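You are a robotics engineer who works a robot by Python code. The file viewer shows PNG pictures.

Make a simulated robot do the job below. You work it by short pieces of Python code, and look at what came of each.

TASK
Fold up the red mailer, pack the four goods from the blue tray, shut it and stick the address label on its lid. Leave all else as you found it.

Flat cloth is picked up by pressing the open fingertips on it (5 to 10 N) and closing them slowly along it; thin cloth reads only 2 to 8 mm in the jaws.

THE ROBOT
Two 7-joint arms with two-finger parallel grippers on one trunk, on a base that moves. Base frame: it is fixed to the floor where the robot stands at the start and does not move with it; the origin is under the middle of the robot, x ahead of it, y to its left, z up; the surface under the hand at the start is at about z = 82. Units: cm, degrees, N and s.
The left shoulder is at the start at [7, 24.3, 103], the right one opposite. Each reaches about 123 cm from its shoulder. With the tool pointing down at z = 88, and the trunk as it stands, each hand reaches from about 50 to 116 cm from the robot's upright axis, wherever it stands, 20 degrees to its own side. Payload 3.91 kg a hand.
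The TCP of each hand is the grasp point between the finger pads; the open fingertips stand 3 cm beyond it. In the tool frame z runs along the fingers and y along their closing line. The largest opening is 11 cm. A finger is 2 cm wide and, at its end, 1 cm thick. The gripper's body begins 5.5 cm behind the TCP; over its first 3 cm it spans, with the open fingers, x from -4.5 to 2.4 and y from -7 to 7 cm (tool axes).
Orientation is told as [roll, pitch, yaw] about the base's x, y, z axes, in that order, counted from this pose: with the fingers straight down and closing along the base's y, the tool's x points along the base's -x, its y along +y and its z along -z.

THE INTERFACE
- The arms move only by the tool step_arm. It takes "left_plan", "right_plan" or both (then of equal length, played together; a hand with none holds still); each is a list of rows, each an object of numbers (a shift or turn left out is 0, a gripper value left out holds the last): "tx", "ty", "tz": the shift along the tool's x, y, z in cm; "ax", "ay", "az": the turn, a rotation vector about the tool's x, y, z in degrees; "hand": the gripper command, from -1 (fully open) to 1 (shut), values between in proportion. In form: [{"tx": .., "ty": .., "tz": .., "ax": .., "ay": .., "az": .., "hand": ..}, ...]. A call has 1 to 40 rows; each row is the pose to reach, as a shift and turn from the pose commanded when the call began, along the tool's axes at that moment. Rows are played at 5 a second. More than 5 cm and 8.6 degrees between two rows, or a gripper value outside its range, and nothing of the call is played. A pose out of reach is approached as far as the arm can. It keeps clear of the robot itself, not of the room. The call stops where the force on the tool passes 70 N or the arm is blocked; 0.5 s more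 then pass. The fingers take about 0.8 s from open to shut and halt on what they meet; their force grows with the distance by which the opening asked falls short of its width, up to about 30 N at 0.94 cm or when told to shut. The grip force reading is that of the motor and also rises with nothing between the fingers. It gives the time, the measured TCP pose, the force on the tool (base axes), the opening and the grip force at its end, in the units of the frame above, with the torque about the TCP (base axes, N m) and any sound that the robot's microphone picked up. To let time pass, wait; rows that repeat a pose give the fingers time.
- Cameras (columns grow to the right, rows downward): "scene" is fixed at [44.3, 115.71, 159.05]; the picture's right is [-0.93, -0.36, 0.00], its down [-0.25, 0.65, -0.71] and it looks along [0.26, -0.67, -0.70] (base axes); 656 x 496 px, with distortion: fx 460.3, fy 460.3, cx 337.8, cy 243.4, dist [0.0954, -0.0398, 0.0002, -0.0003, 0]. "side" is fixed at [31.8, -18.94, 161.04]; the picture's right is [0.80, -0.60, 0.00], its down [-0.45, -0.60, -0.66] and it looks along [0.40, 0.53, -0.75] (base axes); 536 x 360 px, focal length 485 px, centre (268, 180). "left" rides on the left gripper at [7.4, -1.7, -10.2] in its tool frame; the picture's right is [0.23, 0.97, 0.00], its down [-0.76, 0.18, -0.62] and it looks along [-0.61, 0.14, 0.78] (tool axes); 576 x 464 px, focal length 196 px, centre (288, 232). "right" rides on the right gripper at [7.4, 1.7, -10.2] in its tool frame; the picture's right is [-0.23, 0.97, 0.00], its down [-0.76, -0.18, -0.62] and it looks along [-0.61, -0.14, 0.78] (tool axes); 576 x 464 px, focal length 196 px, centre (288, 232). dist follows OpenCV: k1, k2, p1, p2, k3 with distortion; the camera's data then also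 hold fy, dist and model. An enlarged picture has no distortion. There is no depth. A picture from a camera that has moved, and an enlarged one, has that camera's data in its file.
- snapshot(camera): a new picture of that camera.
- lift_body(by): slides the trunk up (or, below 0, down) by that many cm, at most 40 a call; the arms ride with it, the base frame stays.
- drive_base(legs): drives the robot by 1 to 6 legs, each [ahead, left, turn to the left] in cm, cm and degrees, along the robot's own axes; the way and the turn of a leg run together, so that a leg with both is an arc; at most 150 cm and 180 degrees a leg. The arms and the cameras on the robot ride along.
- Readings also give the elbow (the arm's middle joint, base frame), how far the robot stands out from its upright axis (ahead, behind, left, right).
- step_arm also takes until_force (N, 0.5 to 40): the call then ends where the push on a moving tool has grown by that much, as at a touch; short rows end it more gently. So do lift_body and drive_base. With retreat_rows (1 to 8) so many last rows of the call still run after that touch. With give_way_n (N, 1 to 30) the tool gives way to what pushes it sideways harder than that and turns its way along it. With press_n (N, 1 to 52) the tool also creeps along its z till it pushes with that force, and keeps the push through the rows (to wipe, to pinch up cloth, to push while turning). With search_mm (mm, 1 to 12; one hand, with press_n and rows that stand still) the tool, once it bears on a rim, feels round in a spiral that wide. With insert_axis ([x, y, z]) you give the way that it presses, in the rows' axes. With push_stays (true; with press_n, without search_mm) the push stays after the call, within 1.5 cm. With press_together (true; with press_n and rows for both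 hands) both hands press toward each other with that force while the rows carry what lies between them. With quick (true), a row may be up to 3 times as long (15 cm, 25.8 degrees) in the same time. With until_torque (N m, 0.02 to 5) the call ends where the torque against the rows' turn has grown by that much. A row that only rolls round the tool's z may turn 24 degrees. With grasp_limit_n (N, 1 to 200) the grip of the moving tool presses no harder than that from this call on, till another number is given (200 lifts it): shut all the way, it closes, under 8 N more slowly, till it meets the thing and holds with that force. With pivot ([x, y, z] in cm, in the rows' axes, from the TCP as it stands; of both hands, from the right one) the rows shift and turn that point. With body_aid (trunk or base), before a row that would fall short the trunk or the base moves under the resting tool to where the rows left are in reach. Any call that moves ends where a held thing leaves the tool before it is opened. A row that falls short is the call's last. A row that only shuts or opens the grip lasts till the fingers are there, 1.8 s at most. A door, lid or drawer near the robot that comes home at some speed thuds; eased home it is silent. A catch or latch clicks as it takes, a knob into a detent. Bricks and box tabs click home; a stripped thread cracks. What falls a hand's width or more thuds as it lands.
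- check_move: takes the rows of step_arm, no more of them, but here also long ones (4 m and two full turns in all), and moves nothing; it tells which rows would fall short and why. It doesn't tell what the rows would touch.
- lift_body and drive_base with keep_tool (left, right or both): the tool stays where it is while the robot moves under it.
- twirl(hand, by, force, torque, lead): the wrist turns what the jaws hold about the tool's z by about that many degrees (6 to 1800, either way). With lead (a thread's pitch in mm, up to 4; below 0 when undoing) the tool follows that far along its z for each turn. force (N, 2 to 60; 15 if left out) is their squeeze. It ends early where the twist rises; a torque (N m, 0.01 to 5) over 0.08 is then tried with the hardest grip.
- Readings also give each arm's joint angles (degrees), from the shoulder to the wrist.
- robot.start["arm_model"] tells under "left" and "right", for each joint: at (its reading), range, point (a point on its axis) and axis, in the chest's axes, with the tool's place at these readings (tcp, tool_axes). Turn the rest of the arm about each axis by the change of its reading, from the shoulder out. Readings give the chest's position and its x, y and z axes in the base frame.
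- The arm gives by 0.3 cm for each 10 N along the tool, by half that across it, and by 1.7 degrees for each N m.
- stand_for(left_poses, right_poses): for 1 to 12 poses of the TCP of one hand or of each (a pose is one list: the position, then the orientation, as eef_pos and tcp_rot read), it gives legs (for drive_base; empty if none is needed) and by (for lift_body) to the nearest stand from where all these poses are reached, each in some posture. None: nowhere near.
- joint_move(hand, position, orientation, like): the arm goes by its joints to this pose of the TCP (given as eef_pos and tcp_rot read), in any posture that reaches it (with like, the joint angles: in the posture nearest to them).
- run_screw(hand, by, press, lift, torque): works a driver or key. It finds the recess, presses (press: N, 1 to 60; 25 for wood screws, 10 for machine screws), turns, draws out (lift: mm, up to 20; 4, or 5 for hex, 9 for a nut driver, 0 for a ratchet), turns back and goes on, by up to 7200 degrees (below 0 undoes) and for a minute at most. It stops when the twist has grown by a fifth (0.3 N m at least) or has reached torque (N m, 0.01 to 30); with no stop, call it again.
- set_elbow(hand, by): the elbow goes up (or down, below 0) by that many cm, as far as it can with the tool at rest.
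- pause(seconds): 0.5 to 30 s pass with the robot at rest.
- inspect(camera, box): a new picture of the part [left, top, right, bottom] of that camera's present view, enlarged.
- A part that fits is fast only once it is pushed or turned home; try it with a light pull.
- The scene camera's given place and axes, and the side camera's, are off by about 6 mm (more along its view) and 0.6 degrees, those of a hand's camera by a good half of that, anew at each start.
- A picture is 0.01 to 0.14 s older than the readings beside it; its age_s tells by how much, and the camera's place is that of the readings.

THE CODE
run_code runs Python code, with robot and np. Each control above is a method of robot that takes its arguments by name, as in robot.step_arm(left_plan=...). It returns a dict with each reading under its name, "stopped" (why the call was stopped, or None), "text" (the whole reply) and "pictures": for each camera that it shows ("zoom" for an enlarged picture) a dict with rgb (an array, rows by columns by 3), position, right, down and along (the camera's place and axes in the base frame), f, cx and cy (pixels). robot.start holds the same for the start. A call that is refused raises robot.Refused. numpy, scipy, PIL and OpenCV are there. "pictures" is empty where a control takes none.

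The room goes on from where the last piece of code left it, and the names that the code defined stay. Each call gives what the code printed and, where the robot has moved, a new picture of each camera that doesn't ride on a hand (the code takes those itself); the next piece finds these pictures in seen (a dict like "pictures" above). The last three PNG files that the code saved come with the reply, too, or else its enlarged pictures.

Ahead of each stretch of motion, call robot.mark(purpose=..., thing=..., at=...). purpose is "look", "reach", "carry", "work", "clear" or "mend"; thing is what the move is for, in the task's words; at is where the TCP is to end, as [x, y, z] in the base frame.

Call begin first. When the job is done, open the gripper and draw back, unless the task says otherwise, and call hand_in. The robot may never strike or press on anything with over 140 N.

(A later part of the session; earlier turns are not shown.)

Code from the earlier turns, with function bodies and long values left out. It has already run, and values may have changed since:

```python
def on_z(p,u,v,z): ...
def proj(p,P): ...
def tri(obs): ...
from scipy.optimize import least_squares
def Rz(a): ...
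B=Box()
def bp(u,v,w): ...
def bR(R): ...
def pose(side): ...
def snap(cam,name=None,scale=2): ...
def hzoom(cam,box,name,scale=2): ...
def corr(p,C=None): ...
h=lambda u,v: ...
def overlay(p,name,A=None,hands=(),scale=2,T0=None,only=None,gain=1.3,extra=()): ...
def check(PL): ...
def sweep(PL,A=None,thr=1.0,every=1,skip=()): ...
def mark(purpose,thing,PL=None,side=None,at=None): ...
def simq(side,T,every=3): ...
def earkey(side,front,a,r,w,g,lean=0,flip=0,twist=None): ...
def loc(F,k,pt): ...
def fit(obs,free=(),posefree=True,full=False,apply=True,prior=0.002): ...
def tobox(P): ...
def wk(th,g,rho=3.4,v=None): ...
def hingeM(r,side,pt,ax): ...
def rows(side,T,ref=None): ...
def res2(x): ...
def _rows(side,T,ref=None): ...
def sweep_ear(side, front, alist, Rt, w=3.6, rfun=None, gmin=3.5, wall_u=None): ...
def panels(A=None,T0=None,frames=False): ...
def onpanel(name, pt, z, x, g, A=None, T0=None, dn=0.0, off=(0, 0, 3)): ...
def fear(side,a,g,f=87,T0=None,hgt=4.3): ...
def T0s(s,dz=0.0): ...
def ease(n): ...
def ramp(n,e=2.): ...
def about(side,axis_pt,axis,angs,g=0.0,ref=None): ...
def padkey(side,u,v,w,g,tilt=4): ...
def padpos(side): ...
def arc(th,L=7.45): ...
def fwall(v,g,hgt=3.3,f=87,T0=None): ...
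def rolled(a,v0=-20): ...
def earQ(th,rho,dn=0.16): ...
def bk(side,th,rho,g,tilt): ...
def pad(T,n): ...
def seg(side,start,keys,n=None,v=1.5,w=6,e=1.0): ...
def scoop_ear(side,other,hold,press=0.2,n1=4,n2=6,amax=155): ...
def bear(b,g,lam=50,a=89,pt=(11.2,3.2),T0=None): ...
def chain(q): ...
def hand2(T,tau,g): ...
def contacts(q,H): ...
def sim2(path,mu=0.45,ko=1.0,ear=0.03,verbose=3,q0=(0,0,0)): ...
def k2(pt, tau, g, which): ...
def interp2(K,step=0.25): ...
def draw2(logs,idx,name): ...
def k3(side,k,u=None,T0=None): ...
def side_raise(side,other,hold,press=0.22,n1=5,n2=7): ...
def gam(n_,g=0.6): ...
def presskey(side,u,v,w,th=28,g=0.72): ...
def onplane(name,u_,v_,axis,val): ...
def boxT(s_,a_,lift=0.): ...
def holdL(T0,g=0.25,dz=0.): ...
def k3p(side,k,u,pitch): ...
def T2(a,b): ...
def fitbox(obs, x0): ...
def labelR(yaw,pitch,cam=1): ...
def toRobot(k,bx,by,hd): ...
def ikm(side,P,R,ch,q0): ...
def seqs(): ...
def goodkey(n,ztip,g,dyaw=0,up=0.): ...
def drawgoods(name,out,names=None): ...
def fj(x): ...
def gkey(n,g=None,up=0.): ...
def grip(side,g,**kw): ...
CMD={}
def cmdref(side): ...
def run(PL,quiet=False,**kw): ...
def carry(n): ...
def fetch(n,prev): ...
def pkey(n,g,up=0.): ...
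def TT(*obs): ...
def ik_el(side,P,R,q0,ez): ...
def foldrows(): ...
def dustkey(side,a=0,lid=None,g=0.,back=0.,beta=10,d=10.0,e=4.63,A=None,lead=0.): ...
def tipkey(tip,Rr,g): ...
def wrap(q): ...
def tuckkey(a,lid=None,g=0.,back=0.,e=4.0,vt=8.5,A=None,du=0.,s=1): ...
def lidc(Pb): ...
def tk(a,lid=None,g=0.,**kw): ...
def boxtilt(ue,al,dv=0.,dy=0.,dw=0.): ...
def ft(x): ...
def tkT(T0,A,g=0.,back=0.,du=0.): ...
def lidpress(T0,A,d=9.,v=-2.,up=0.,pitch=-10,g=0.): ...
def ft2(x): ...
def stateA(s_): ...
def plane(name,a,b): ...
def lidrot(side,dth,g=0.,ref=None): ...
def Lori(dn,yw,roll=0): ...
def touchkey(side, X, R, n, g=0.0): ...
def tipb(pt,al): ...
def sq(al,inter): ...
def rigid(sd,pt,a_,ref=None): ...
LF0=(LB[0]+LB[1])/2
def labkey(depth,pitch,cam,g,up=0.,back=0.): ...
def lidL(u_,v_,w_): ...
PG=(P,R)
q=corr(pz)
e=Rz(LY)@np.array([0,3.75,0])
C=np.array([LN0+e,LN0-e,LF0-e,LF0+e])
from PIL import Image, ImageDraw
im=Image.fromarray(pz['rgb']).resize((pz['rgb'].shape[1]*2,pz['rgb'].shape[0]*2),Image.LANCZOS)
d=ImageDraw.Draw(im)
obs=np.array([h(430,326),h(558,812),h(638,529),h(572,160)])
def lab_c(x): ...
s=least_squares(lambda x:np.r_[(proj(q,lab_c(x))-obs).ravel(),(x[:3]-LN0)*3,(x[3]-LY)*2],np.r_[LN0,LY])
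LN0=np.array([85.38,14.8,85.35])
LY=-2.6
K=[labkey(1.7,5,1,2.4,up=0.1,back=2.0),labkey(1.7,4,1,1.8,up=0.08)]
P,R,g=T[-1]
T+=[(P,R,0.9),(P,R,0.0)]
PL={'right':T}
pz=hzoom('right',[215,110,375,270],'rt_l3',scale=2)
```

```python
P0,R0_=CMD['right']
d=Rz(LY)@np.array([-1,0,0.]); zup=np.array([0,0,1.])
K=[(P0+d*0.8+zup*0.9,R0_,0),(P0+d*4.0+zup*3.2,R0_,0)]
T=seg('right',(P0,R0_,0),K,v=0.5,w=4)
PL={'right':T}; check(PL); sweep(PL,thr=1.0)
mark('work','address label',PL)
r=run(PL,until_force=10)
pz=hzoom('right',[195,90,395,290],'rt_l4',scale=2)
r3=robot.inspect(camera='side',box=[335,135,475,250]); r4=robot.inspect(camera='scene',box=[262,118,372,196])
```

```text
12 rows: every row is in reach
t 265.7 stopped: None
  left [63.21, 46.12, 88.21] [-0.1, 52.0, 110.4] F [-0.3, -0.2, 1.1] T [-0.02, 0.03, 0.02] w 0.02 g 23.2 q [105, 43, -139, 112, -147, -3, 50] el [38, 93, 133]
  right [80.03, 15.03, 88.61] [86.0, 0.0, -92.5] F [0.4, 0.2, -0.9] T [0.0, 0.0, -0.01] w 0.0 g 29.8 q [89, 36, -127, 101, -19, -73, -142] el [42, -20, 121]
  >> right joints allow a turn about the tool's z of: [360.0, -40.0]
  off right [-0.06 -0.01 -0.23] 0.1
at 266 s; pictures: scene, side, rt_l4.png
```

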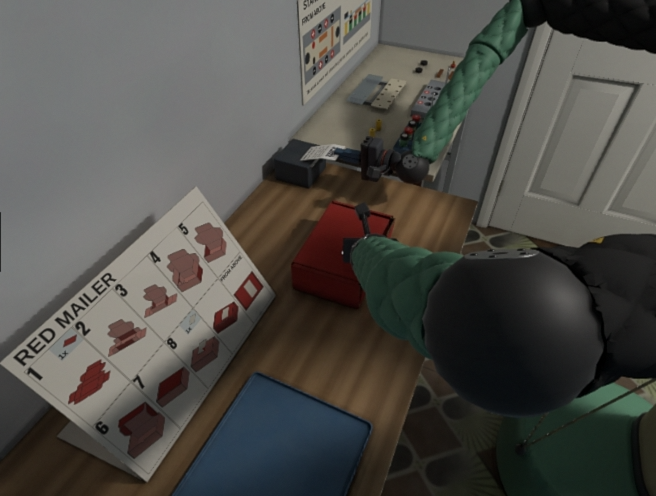

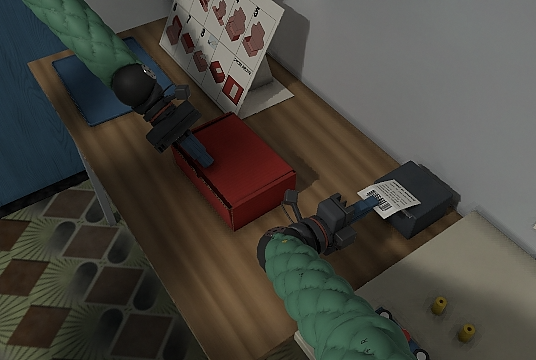

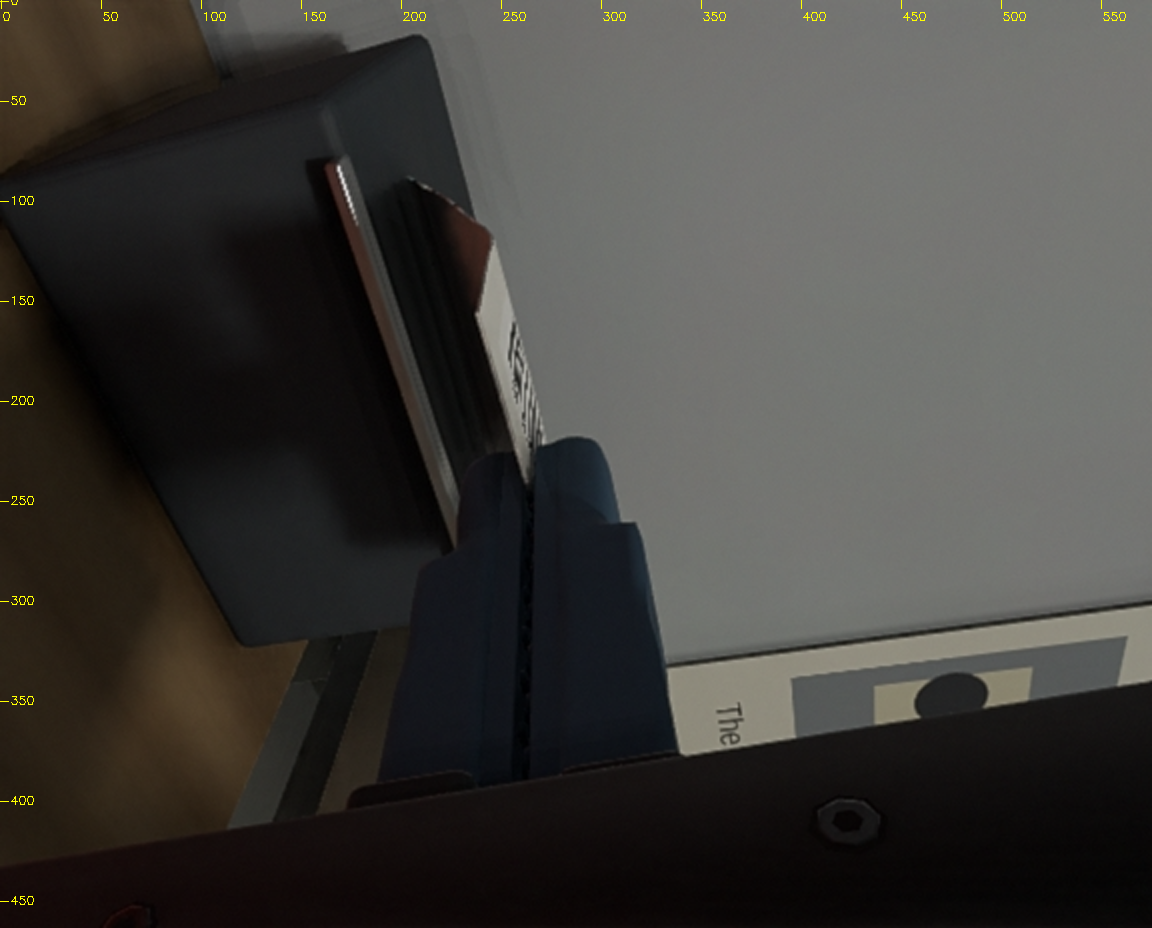

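```python
pa=hzoom('side',[345,165,435,230],'sd_l4',scale=2); pb=hzoom('scene',[285,130,355,175],'sc_l4',scale=2)
```

```text
at 266 s; pictures: sd_l4.png, sc_l4.png
```

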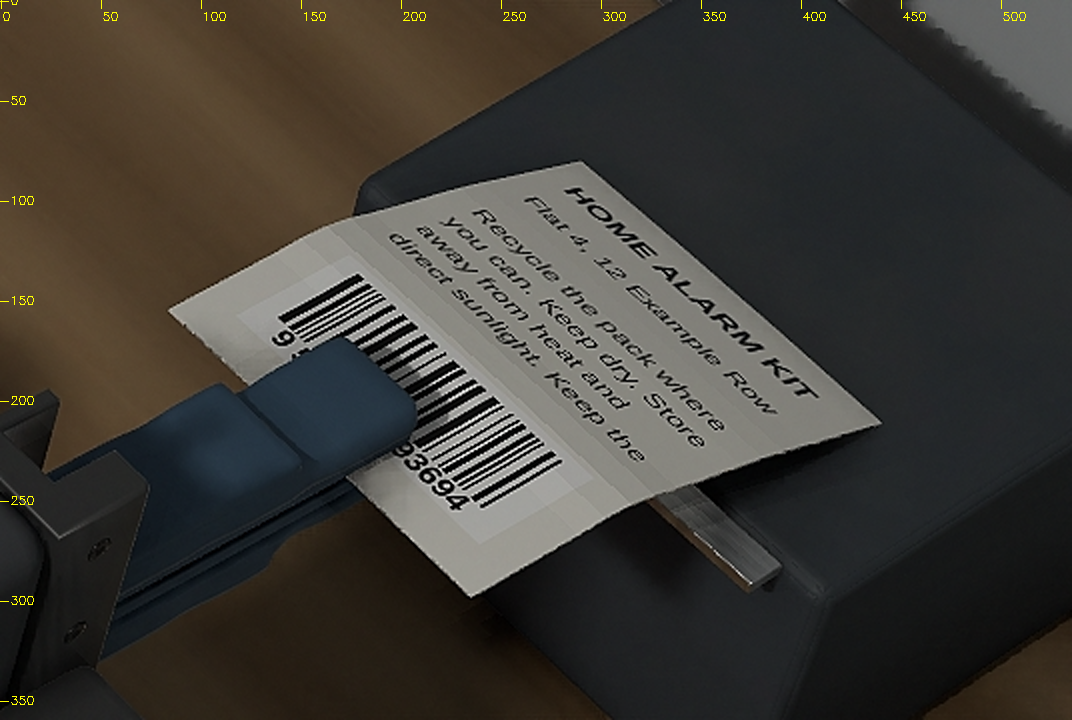

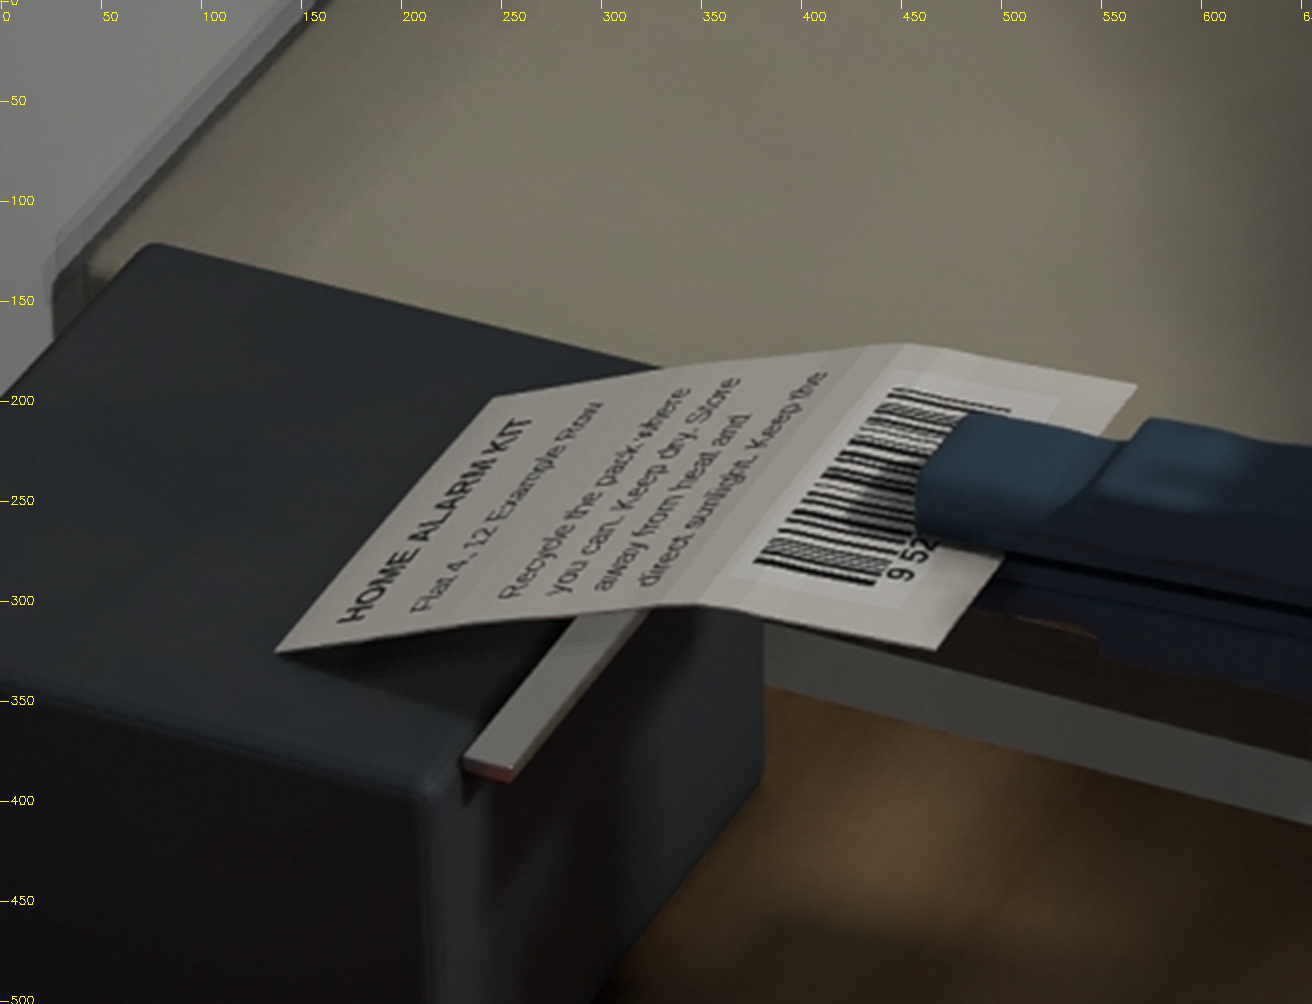

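```python
qa,qb=corr(pa),corr(pb)
pts={'NL':((167,311),(936,650)),'NR':((470,597),(1138,384)),'FL':((582,161),(274,653)),'FR':((882,423),(494,398)),'K1L':((328,224),(700,604)),'K1R':((630,507),(905,344))}
P,R=pose('right'); LP={}
for k,(a,b) in pts.items():
    X,e=tri([(qa,*h(*a)),(qb,*h(*b))]); LP[k]=X; print(k,X.round(2),np.round(e,2),'tool',(R.T@(X-P)).round(2))
N=(LP['NL']+LP['NR'])/2; F=(LP['FL']+LP['FR'])/2; K1=(LP['K1L']+LP['K1R'])/2
for a,b in((N,K1),(K1,F)):
    d=b-a; print(np.linalg.norm(d).round(2),'down',np.degrees(np.arctan2(-d[2],np.hypot(d[0],d[1]))).round(1),'yaw',np.degrees(np.arctan2(d[1],d[0])).round(1))
for a,b in(('NL','NR'),('FL','FR')):
    d=LP[a]-LP[b]; print(np.linalg.norm(d).round(2),np.degrees(np.arctan2(-d[0],d[1])).round(1),d.round(2))
pc=hzoom('side',[165,100,310,240],'sd_b9',scale=2); pd_=hzoom('scene',[282,190,408,312],'sc_b9',scale=2)
```

```text
NL [81.59 18.57 88.55] [0.03 0.03] tool [3.6  0.03 1.41]
NR [81.28 11.02 88.58] [0.02 0.02] tool [-3.95  0.07  1.42]
FL [92.39 18.1  85.5 ] [0.03 0.03] tool [ 3.61 -2.25 12.41]
FR [92.06 10.55 85.51] [0.03 0.03] tool [-3.95 -2.24 12.4 ]
K1L [85.37 18.4  88.33] [0.07 0.07] tool [3.6  0.08 5.19]
K1R [85.07 10.84 88.27] [0. 0.] tool [-3.96  0.02  5.23]
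3.8 down 4.0 yaw -2.6
7.55 down 21.7 yaw -2.4
7.55 -2.4 [ 0.32  7.55 -0.03]
7.56 -2.5 [ 0.34  7.55 -0.01]
at 266 s; pictures: sd_b9.png, sc_b9.png
```

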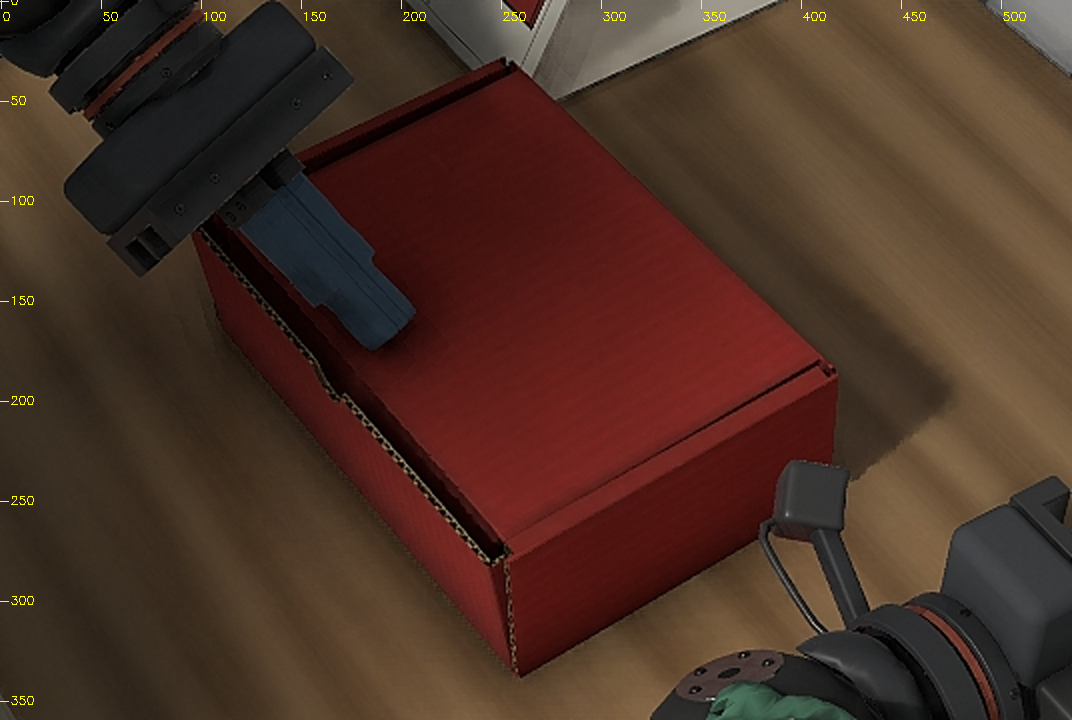

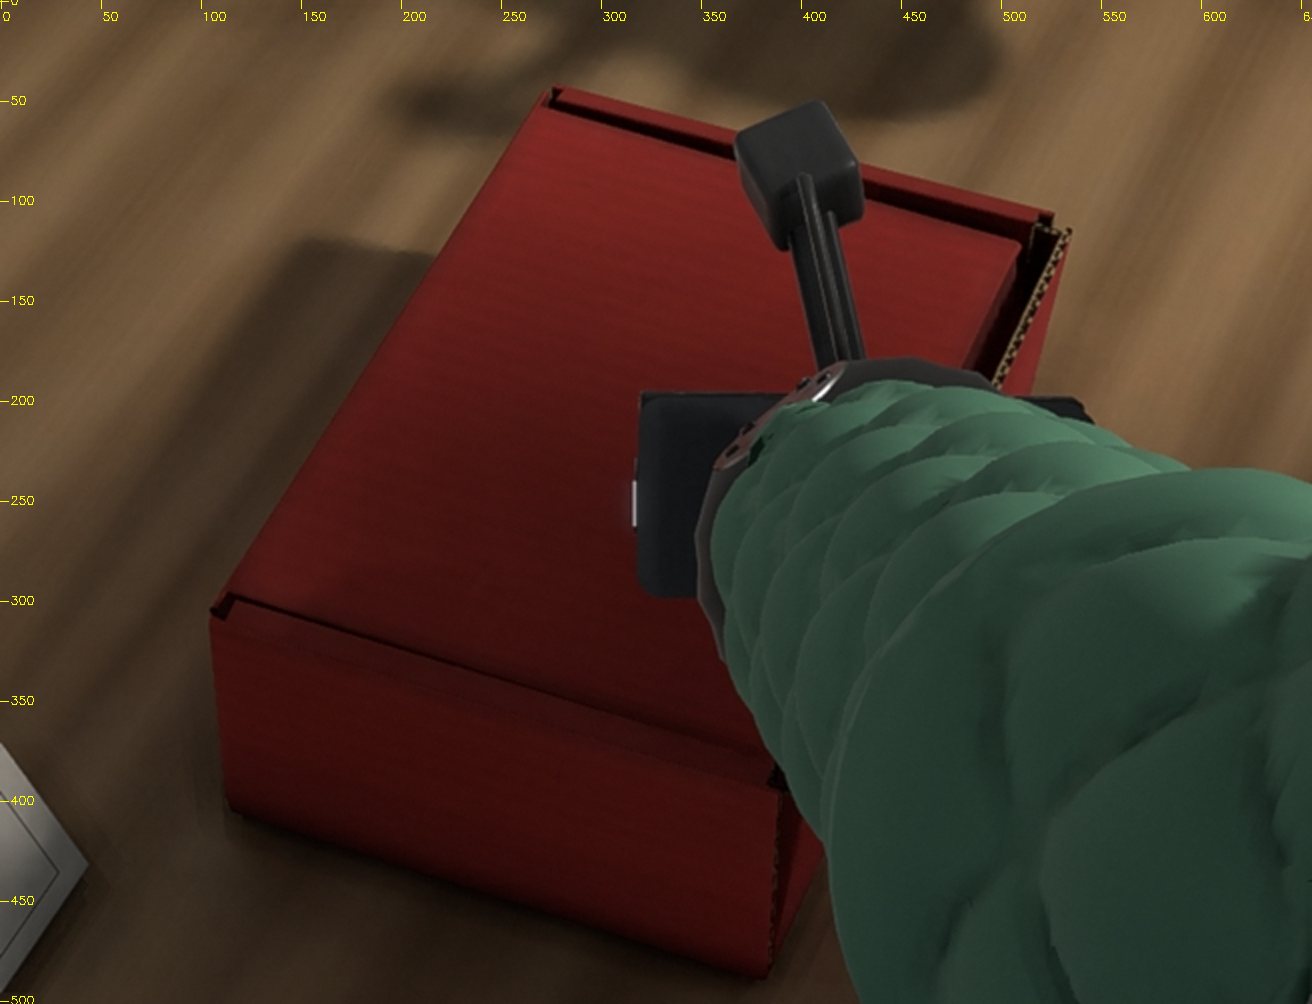

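```python
qc,qd=corr(pc),corr(pd_)
pts={'lidBR':((818,360),(541,106)),'lidFR':((497,527),(1021,243)),'lidBL':((520,68),(228,593)),'wallFR':((508,560),(1053,212)),'wallBR':((837,377),(562,87)),'wallBL':((500,58),(222,619))}
for k,(a,b) in pts.items():
    X,e=tri([(qc,*h(*a)),(qd,*h(*b))]); print(k,X.round(2),np.round(e,2),'box',tobox(X).round(2))
overlay(pc,'ov_a',only=('lid','tuck','f','oR','oL','b'),hands=('left',)); overlay(pd_,'ov_b',only=('lid','tuck','f','oR','oL','b'))
P,R=pose('left'); cs=np.array([[a*0.93,b*0.93,2.95] for a in(-1,1) for b in(-1,1)])@R.T+P; print([tobox(c).round(2) for c in cs]); print(CMD.get('left'))
```

```text
lidBR [77.16 32.6  85.88] [0.03 0.03] box [  7.66 -11.16   7.63]
lidFR [61.8  33.27 85.88] [0.06 0.06] box [ -7.69 -10.38   7.63]
lidBL [77.54 54.6  85.9 ] [0.07 0.07] box [ 8.19 10.84  7.65]
wallFR [61.25 31.67 85.94] [0.02 0.02] box [ -8.25 -11.99   7.69]
wallBR [77.05 31.4  85.85] [0.1 0.1] box [  7.55 -12.35   7.6 ]
wallBL [77.19 55.62 86.01] [0.03 0.03] box [ 7.85 11.86  7.76]
[array([-4.72,  1.13,  7.41]), array([-6.46,  0.49,  7.41]), array([-4.32,  0.05,  8.88]), array([-6.07, -0.59,  8.88])]
(array([63.32357617, 46.31359686, 88.29905134]), array([[ 2.14393783e-01, -9.37407925e-01,  2.74411529e-01],
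       [-5.77125946e-01, -3.48233228e-01, -7.38687526e-01],
       [ 7.88010754e-01, -2.77555756e-17, -6.15661475e-01]]))
at 266 s; pictures: ov_a.png, ov_b.png
```

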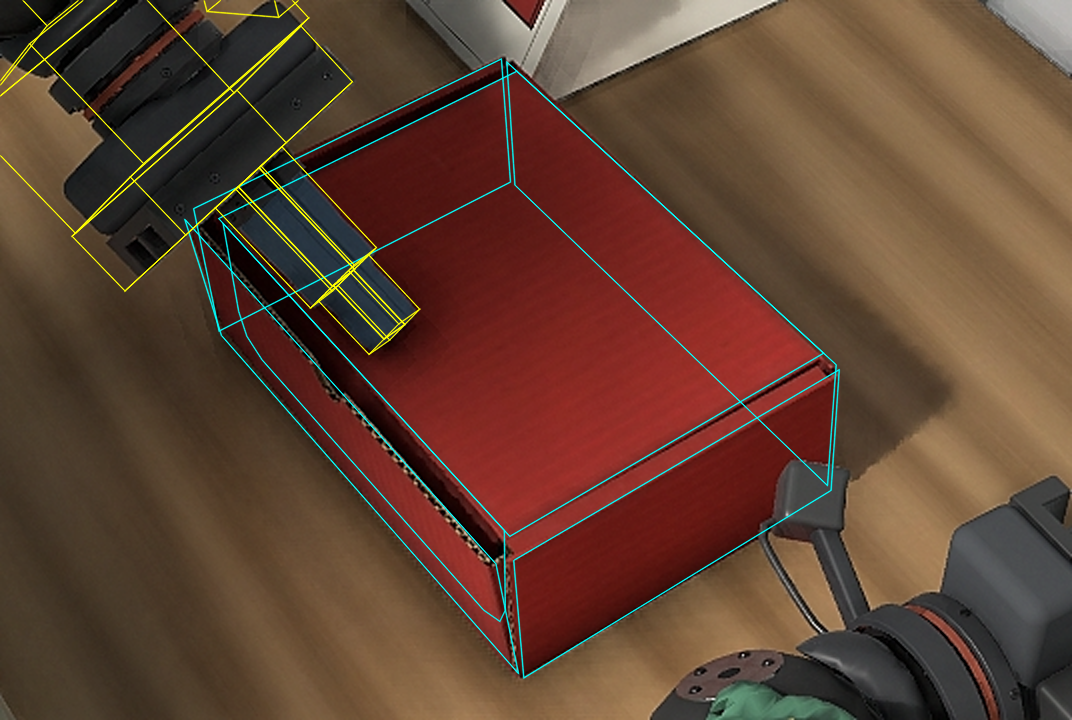

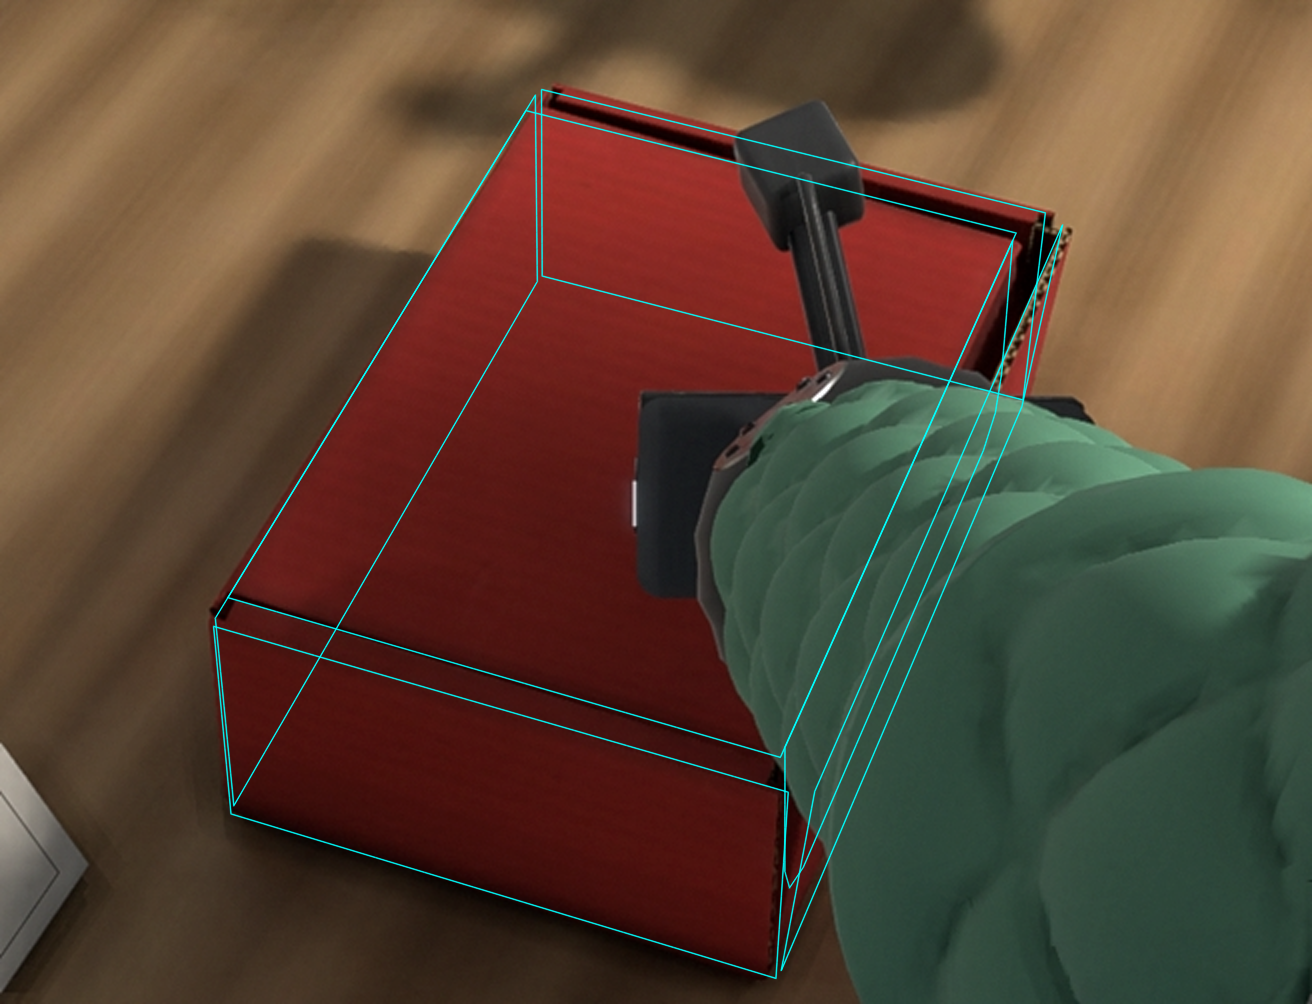

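```python
PN=panels()
for k in ('lid','tuck','dL','dR'): print(k,[tobox(p).round(2).tolist() for p in PN[k]])
```

```text
lid [[8.11, -10.92, 7.54], [8.11, 10.92, 7.54], [-7.44, 10.92, 7.48], [-7.44, -10.92, 7.48]]
tuck [[-7.44, -10.55, 7.48], [-7.44, 10.55, 7.48], [-7.6, 10.35, 2.28], [-7.64, 9.9, 1.08], [-7.66, 8.7, 0.58], [-7.66, -8.7, 0.58], [-7.64, -9.9, 1.08], [-7.6, -10.35, 2.28]]
dL [[8.01, 10.92, 7.54], [7.66, 11.04, 5.86], [6.57, 11.16, 4.16], [4.38, 11.29, 2.26], [1.58, 11.39, 0.83], [-4.32, 11.39, 0.81], [-6.74, 10.92, 7.48]]
dR [[8.01, -10.92, 7.54], [7.66, -11.04, 5.86], [6.57, -11.16, 4.16], [4.38, -11.29, 2.26], [1.58, -11.39, 0.83], [-4.32, -11.39, 0.81], [-6.74, -10.92, 7.48]]
at 266 s; pictures: none, as the robot has not moved
```

```python
WL=7.63; UF=5.9
def labhold(hK,pitch,g=0.,uK=None,back=0.,dv=0.):
    # hand pose from the label's first hinge (tool [-0.17,0,5.19]) over the lid
    R=labelR(B.yaw,pitch,1)
    if uK is None: uK=UF-np.sqrt(7.53**2-hK**2)
    return (bp(uK,dv,WL+hK)-R@np.array([-0.17,0,5.19+back]),R,g)
P0,R0_=CMD['right']
hov=labhold(4.4,7,uK=-0.95)
KR=[(P0+np.array([-3,2.0,2.4]),R0_,0),(np.array([68.5,28,92.3]),labelR(-1,5,1),0),(hov[0]+np.array([0.5,-3,0.8]),hov[1],0),hov]
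TR=seg('right',(P0,R0_,0),KR,v=2.2,w=4,e=2)
KL=[lidL(-5.0,1.5,8.6),lidL(0,4.5,10.5),lidL(4,6,10.3)]
TL=seg('left',(*CMD['left'],0),KL,n=11,e=2)
PL={'right':TR,'left':pad(TL,len(TR))}
check(PL); sweep(PL,thr=1.0); simq('right',TR,4); simq('left',TL,3)
for P,R,g in TR[::2]+[TR[-1]]: print(P.round(1),'far edge',(P+R@np.array([-.17,-2.25,12.4])).round(1))
```

```text
19 rows: every row is in reach
0 left ['tip+1/lid:0.3', 'tip-1/lid:0.3']
0 [  88.   36. -127.  101.  -18.  -73. -143.] 0.0 20 [ 43. -19. 121.]
4 [  89.   35. -127.  109.  -16.  -80. -146.] 0.0 20 [ 44. -19. 122.]
8 [  88.   31. -125.  113.  -14.  -87. -149.] 0.0 22 [ 46. -15. 121.]
12 [  86.   24. -123.  114.  -10.  -92. -151.] 0.0 21 [ 48.  -9. 119.]
16 [  84.   16. -120.  112.   -7.  -96. -152.] 0.0 19 [ 50.  -2. 117.]
18 [  83.   14. -120.  110.   -7.  -97. -152.] 0.0 18 [ 50.  -0. 116.]
0 [ 105.   42. -140.  111. -146.   -5.   51.] 0.01 7 [ 39.  93. 133.]
3 [ 109.   40. -144.  109. -146.   -9.   53.] 0.01 3 [ 39.  92. 136.]
6 [ 111.   38. -147.  104. -146.  -14.   55.] 0.0 0 [ 39.  90. 138.]
9 [ 110.   37. -147.   99. -151.  -18.   60.] 0.01 0 [ 40.  89. 137.]
10 [ 110.   37. -147.   98. -151.  -18.   60.] 0.0 0 [ 40.  89. 137.]
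[79.6 15.3 89.3] far edge [91.8 14.6 86.2]
[77.3 16.9 91.2] far edge [89.5 16.2 88.1]
[74.3 19.8 91.8] far edge [86.5 19.1 88.6]
[71.7 23.  92.1] far edge [83.9 22.4 88.9]
[69.4 26.4 92.3] far edge [81.5 26.  89. ]
[67.5 30.1 92.3] far edge [79.6 29.8 88.9]
[65.9 33.9 92.2] far edge [78.  33.7 88.6]
[64.6 37.9 91.9] far edge [76.6 37.7 88.2]
[63.6 41.9 91.5] far edge [75.7 41.8 87.8]
[63.3 43.8 90.9] far edge [75.4 43.7 87.2]
[63.3 43.8 90.9] far edge [75.4 43.7 87.2]
at 266 s; pictures: scene, side
```

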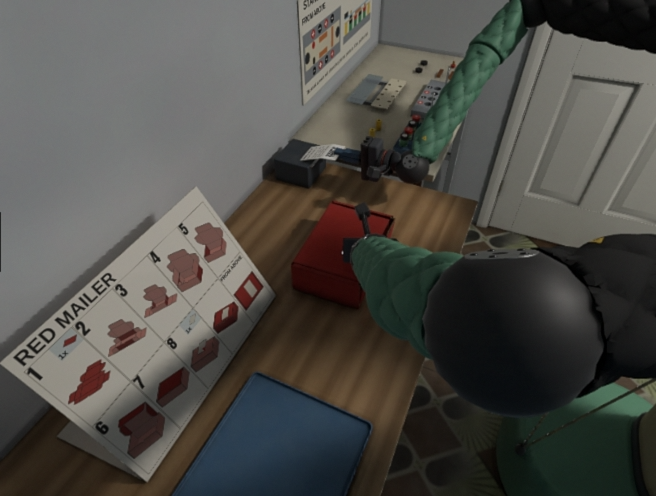

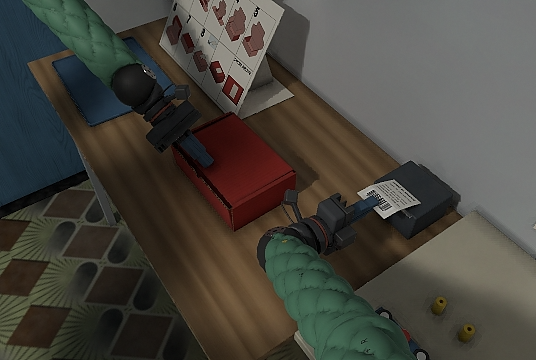

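```python
hov=labhold(7.4,4,uK=-0.8)
KR=[(P0+np.array([-2.5,1.6,2.8]),R0_,0),(np.array([69,26,94.0]),labelR(-1,4,1),0),(hov[0]+np.array([1.0,-4.5,0.5]),hov[1],0),hov]
TR=seg('right',(P0,R0_,0),KR,v=2.2,w=4,e=2)
KL=[lidL(-5.0,1.5,8.6),lidL(0,4.8,10.3),lidL(4,6.3,10.0)]
TL=seg('left',(*CMD['left'],0),KL,n=12,e=2)
PL={'right':TR,'left':pad(TL,len(TR))}
check(PL); sweep(PL,thr=1.0)
mark('carry','address label',PL,'right')
r=run(PL)
pa=hzoom('side',[165,85,310,225],'sd_l5',scale=2); pb=hzoom('scene',[282,180,408,302],'sc_l5',scale=2); pl_=snap('left','lf_l5')
```

```text
19 rows: every row is in reach
0 left ['tip+1/lid:0.3', 'tip-1/lid:0.3']
1 left ['tip+1/lid:0.9', 'tip-1/lid:0.9']
t 270.4 stopped: None
  left [72.84, 51.54, 90.73] [-0.1, 52.0, 110.5] F [-0.6, 0.0, 0.6] T [-0.01, -0.04, -0.01] w 0.02 g 23.2 q [111, 38, -146, 100, -152, -17, 60] el [40, 90, 138]
  right [63.56, 44.0, 93.93] [85.8, 0.0, -89.7] F [-0.5, -0.3, 1.0] T [-0.02, 0.01, 0.01] w 0.0 g 29.9 q [85, 15, -119, 112, -9, -99, -154] el [50, -1, 118]
  >> left joints allow a turn about the tool's z of: [240.0, -110.0] | right joints allow a turn about the tool's z of: [330.0, -50.0]
  off right [0.12 0.16 0.29] 0.2
  off left [ 0.07 -0.14 -0.07] 0.2
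at 270 s; pictures: scene, side, sd_l5.png, sc_l5.png, lf_l5.png
```

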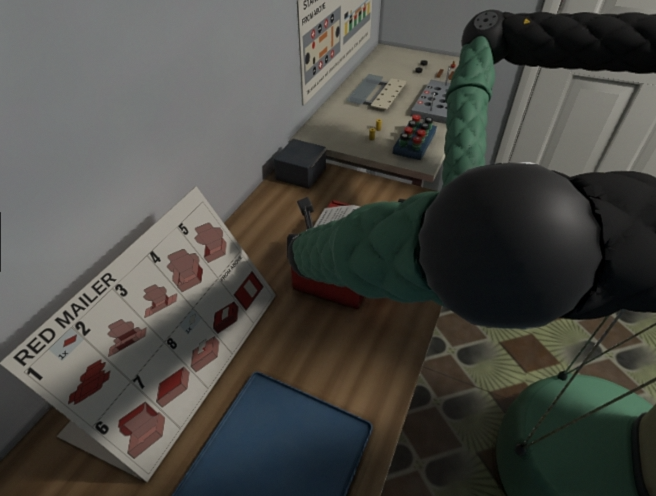

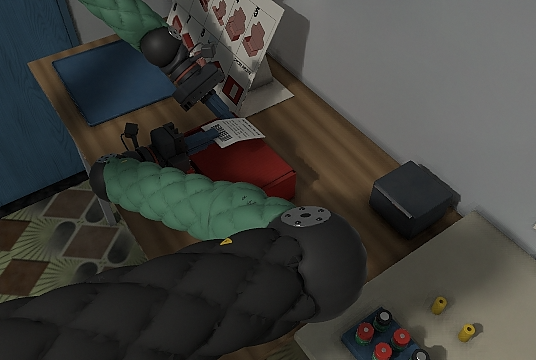

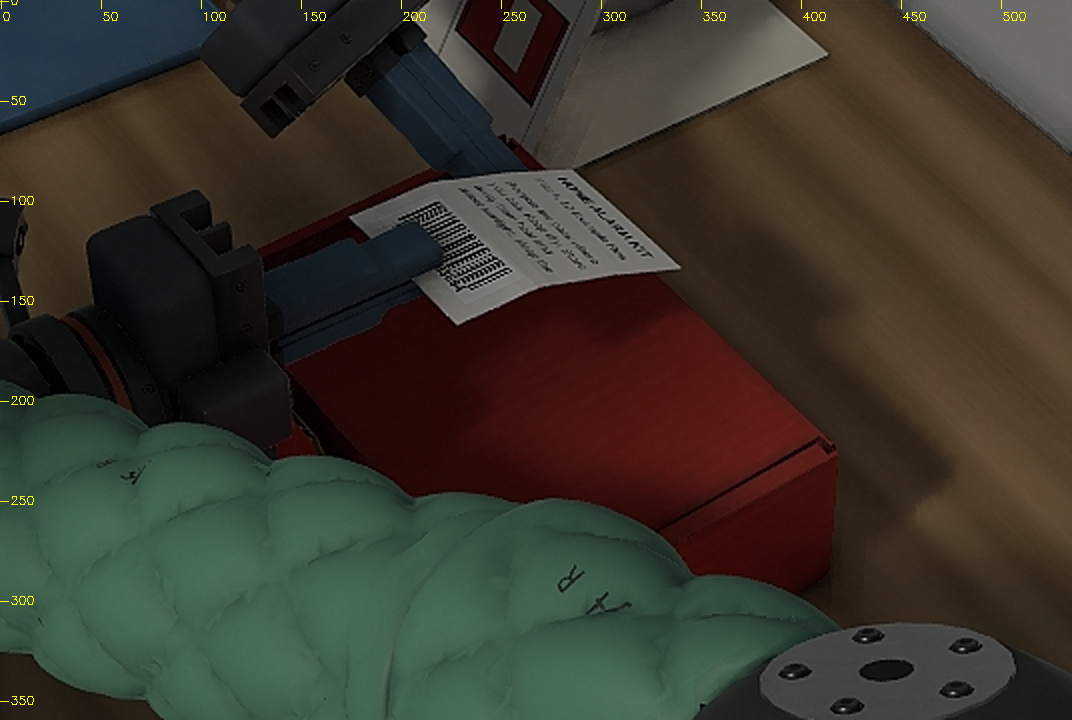

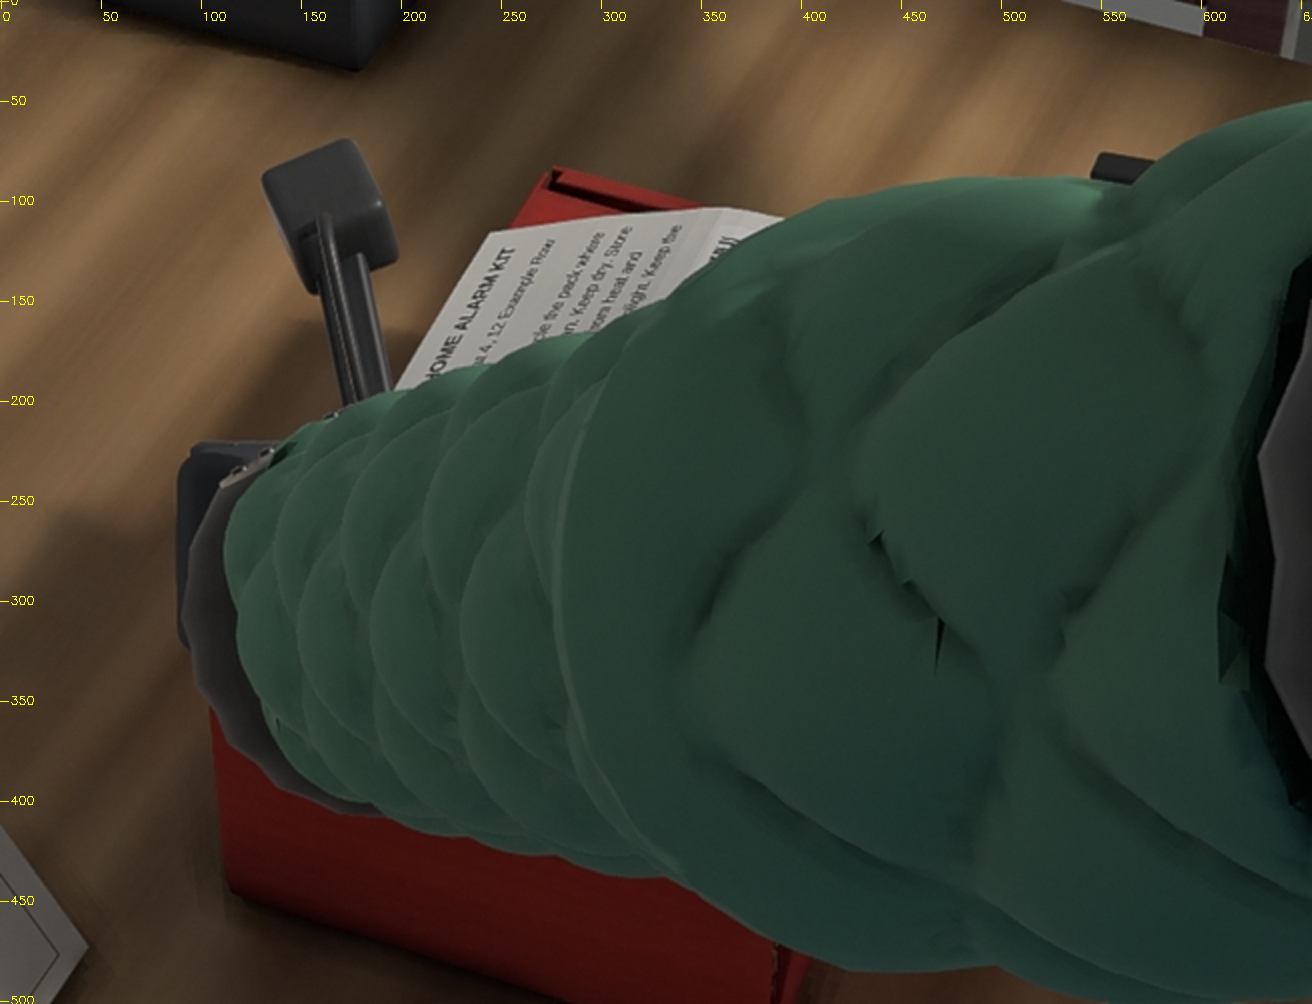

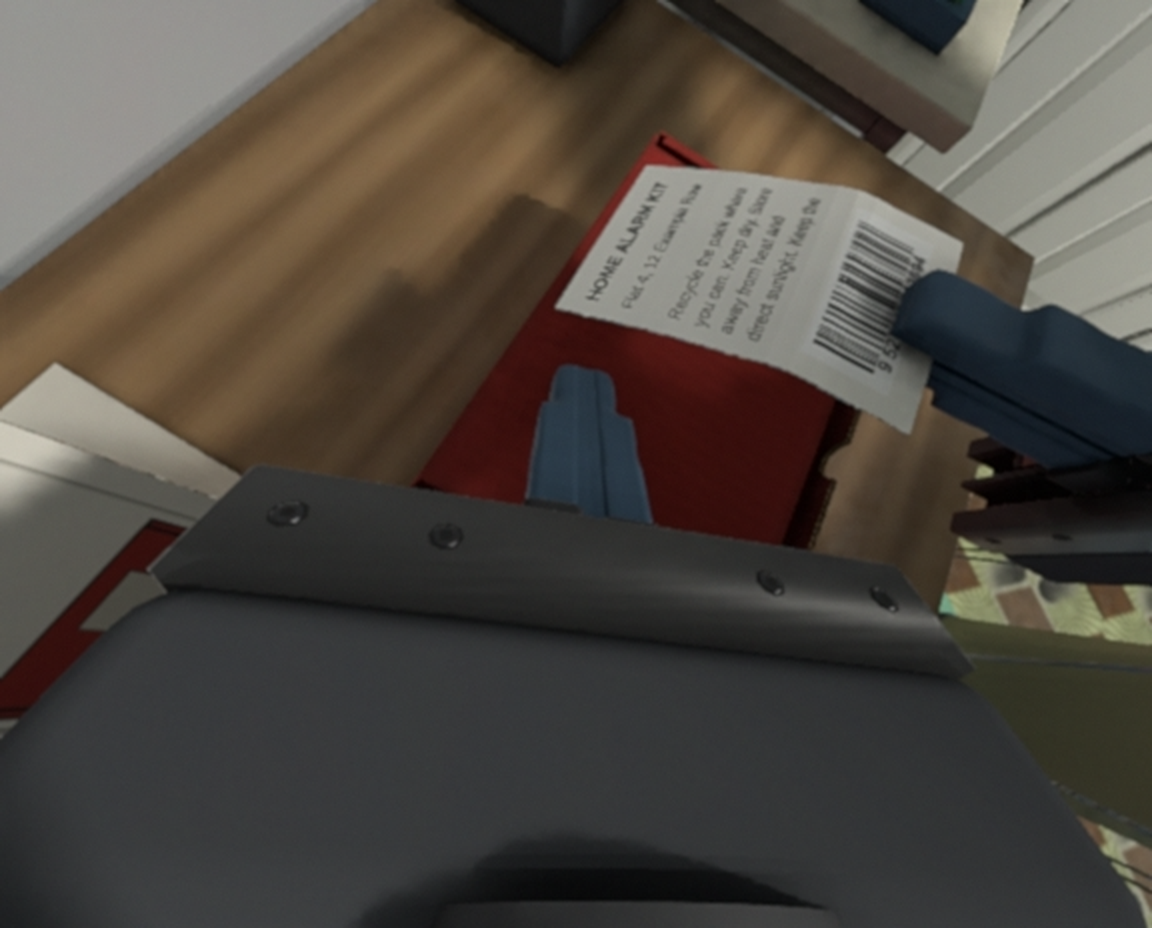

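```python
qa,qb,ql=corr(pa),corr(pb),corr(pl_)
pts={'NL':((348,216),None,(910,433)),'NR':((458,325),None,(964,243)),'FL':((574,169),None,(555,307)),'FR':((682,268),(489,233),(644,165)),'K1R':((545,287),(726,208),(855,188)),'lidBR':((818,434),(541,186),(656,144))}
P,R=pose('right')
for k,o in pts.items():
    X,e=tri([(qq,*h(*a)) for qq,a in zip((qa,qb,ql),o) if a]); print(k,X.round(2),np.round(e,2),'tool',(R.T@(X-P)).round(2),'box',tobox(X).round(2))
    if o[1]:
        X,e=tri([(qq,*h(*a)) for qq,a in zip((qa,qb),o) if a]); print('   fixed only',X.round(2),np.round(e,2),'tool',(R.T@(X-P)).round(2),'box',tobox(X).round(2))
```

```text
NL [65.09 47.64 93.62] [0.04 0.04] tool [ 3.63 -0.19  1.57] box [-4.3   3.96 15.37]
NR [65.18 40.03 93.58] [0.02 0.02] tool [-3.97 -0.23  1.62] box [-4.27 -3.65 15.33]
FL [75.83 47.69 90.29] [0.05 0.05] tool [ 3.63 -2.73 12.52] box [ 6.43  3.94 12.04]
FR [75.89 40.1  90.32] [0.02 0.11 0.11] tool [-3.97 -2.7  12.54] box [ 6.45 -3.65 12.07]
   fixed only [75.82 40.06 90.38] [0.02 0.02] tool [-4.01 -2.64 12.47] box [ 6.38 -3.69 12.13]
K1R [69.01 39.91 93.27] [0.14 0.17 0.09] tool [-4.11 -0.26  5.47] box [-0.43 -3.79 15.02]
   fixed only [68.97 39.89 93.34] [0.14 0.14] tool [-4.14 -0.19  5.42] box [-0.48 -3.81 15.09]
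lidBR [77.18 32.67 85.95] [0.01 0.07 0.07] tool [-11.4   -6.97  14.11] box [  7.69 -11.09   7.7 ]
   fixed only [77.16 32.64 86.01] [0.01 0.01] tool [-11.43  -6.9   14.08] box [  7.67 -11.12   7.76]
at 270 s; pictures: none, as the robot has not moved
```

```python
offR=Rz(B.yaw)@np.array([-0.3,-0.15,-0.1])
def lh(*a,**k):
    P,R,g=labhold(*a,**k); return (P+offR,R,g)
KR=[lh(3.3,5,uK=-1.0),lh(1.8,12),lh(0.68,20)]
TR=seg('right',(*CMD['right'],0),KR,n=11,e=1.5)
TL=seg('left',(*CMD['left'],0),[lidL(4,3.2,9.7),lidL(4,0.7,8.9),lidL(4,0.3,8.1)],n=8,e=1.5)
TL=[(*CMD['left'],0)]*6+TL
PL={'right':pad(TR,len(TL)),'left':TL}
check(PL); sweep(PL,thr=0.8)
for (P,R,g),(P2,R2,_) in zip(PL['right'],PL['left']): print('K1',tobox(P-offR+R@np.array([-.17,0,5.19])).round(2),'Ltip',tobox(P2+R2@np.array([-0.93,0,2.95])).round(2))
mark('carry','address label',PL,'right')
r=run(PL)
pa=hzoom('side',[165,85,310,225],'sd_l6',scale=2); pl_=snap('left','lf_l6'); pr_=snap('right','rt_l6')
```

```text
14 rows: every row is in reach
9 right ['tip-1/lid:0.6']
10 right ['tip-1/lid:0.5']
11 right ['tip-1/lid:0.5']
12 right ['tip-1/lid:0.5']
13 right ['tip-1/lid:0.5']
13 left ['tip+1/lid:0.5', 'tip-1/lid:0.5']
K1 [-0.52  0.13 14.79] Ltip [ 4.   6.3 10. ]
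K1 [-0.57  0.1  14.11] Ltip [ 4.   6.3 10. ]
K1 [-0.65  0.07 13.26] Ltip [ 4.   6.3 10. ]
K1 [-0.75  0.03 12.4 ] Ltip [ 4.   6.3 10. ]
K1 [-8.800e-01  1.000e-02  1.154e+01] Ltip [ 4.   6.3 10. ]
K1 [-1.08 -0.   10.62] Ltip [ 4.   6.3 10. ]
K1 [-1.3  -0.    9.91] Ltip [4.   5.88 9.99]
K1 [-1.42  0.    9.34] Ltip [4.   5.05 9.94]
K1 [-1.5   0.    8.82] Ltip [4.   4.02 9.82]
K1 [-1.56 -0.    8.46] Ltip [4.   2.98 9.67]
K1 [-1.6  -0.    8.31] Ltip [4.   1.96 9.45]
K1 [-1.6  -0.    8.31] Ltip [4.   0.99 9.09]
K1 [-1.6  -0.    8.31] Ltip [4.   0.44 8.49]
K1 [-1.6  -0.    8.31] Ltip [4.  0.3 8.1]
t 273.5 stopped: None
  left [72.81, 45.52, 88.89] [0.0, 52.0, 110.5] F [-0.9, -1.2, -1.0] T [-0.01, 0.01, 0.03] w 0.02 g 22.8 q [107, 34, -142, 99, -148, -12, 58] el [42, 87, 135]
  right [62.66, 43.67, 88.09] [70.0, 0.0, -89.7] F [0.8, -0.1, 0.2] T [0.0, -0.01, 0.01] w 0.0 g 30.1 q [82, 16, -116, 112, 3, -92, -155] el [49, -2, 115]
  >> left joints allow a turn about the tool's z of: [240.0, -120.0] | right joints allow a turn about the tool's z of: [280.0, -50.0]
  off left [ 0.   -0.16 -0.01] 0.1
at 274 s; pictures: scene, side, sd_l6.png, lf_l6.png, rt_l6.png
```

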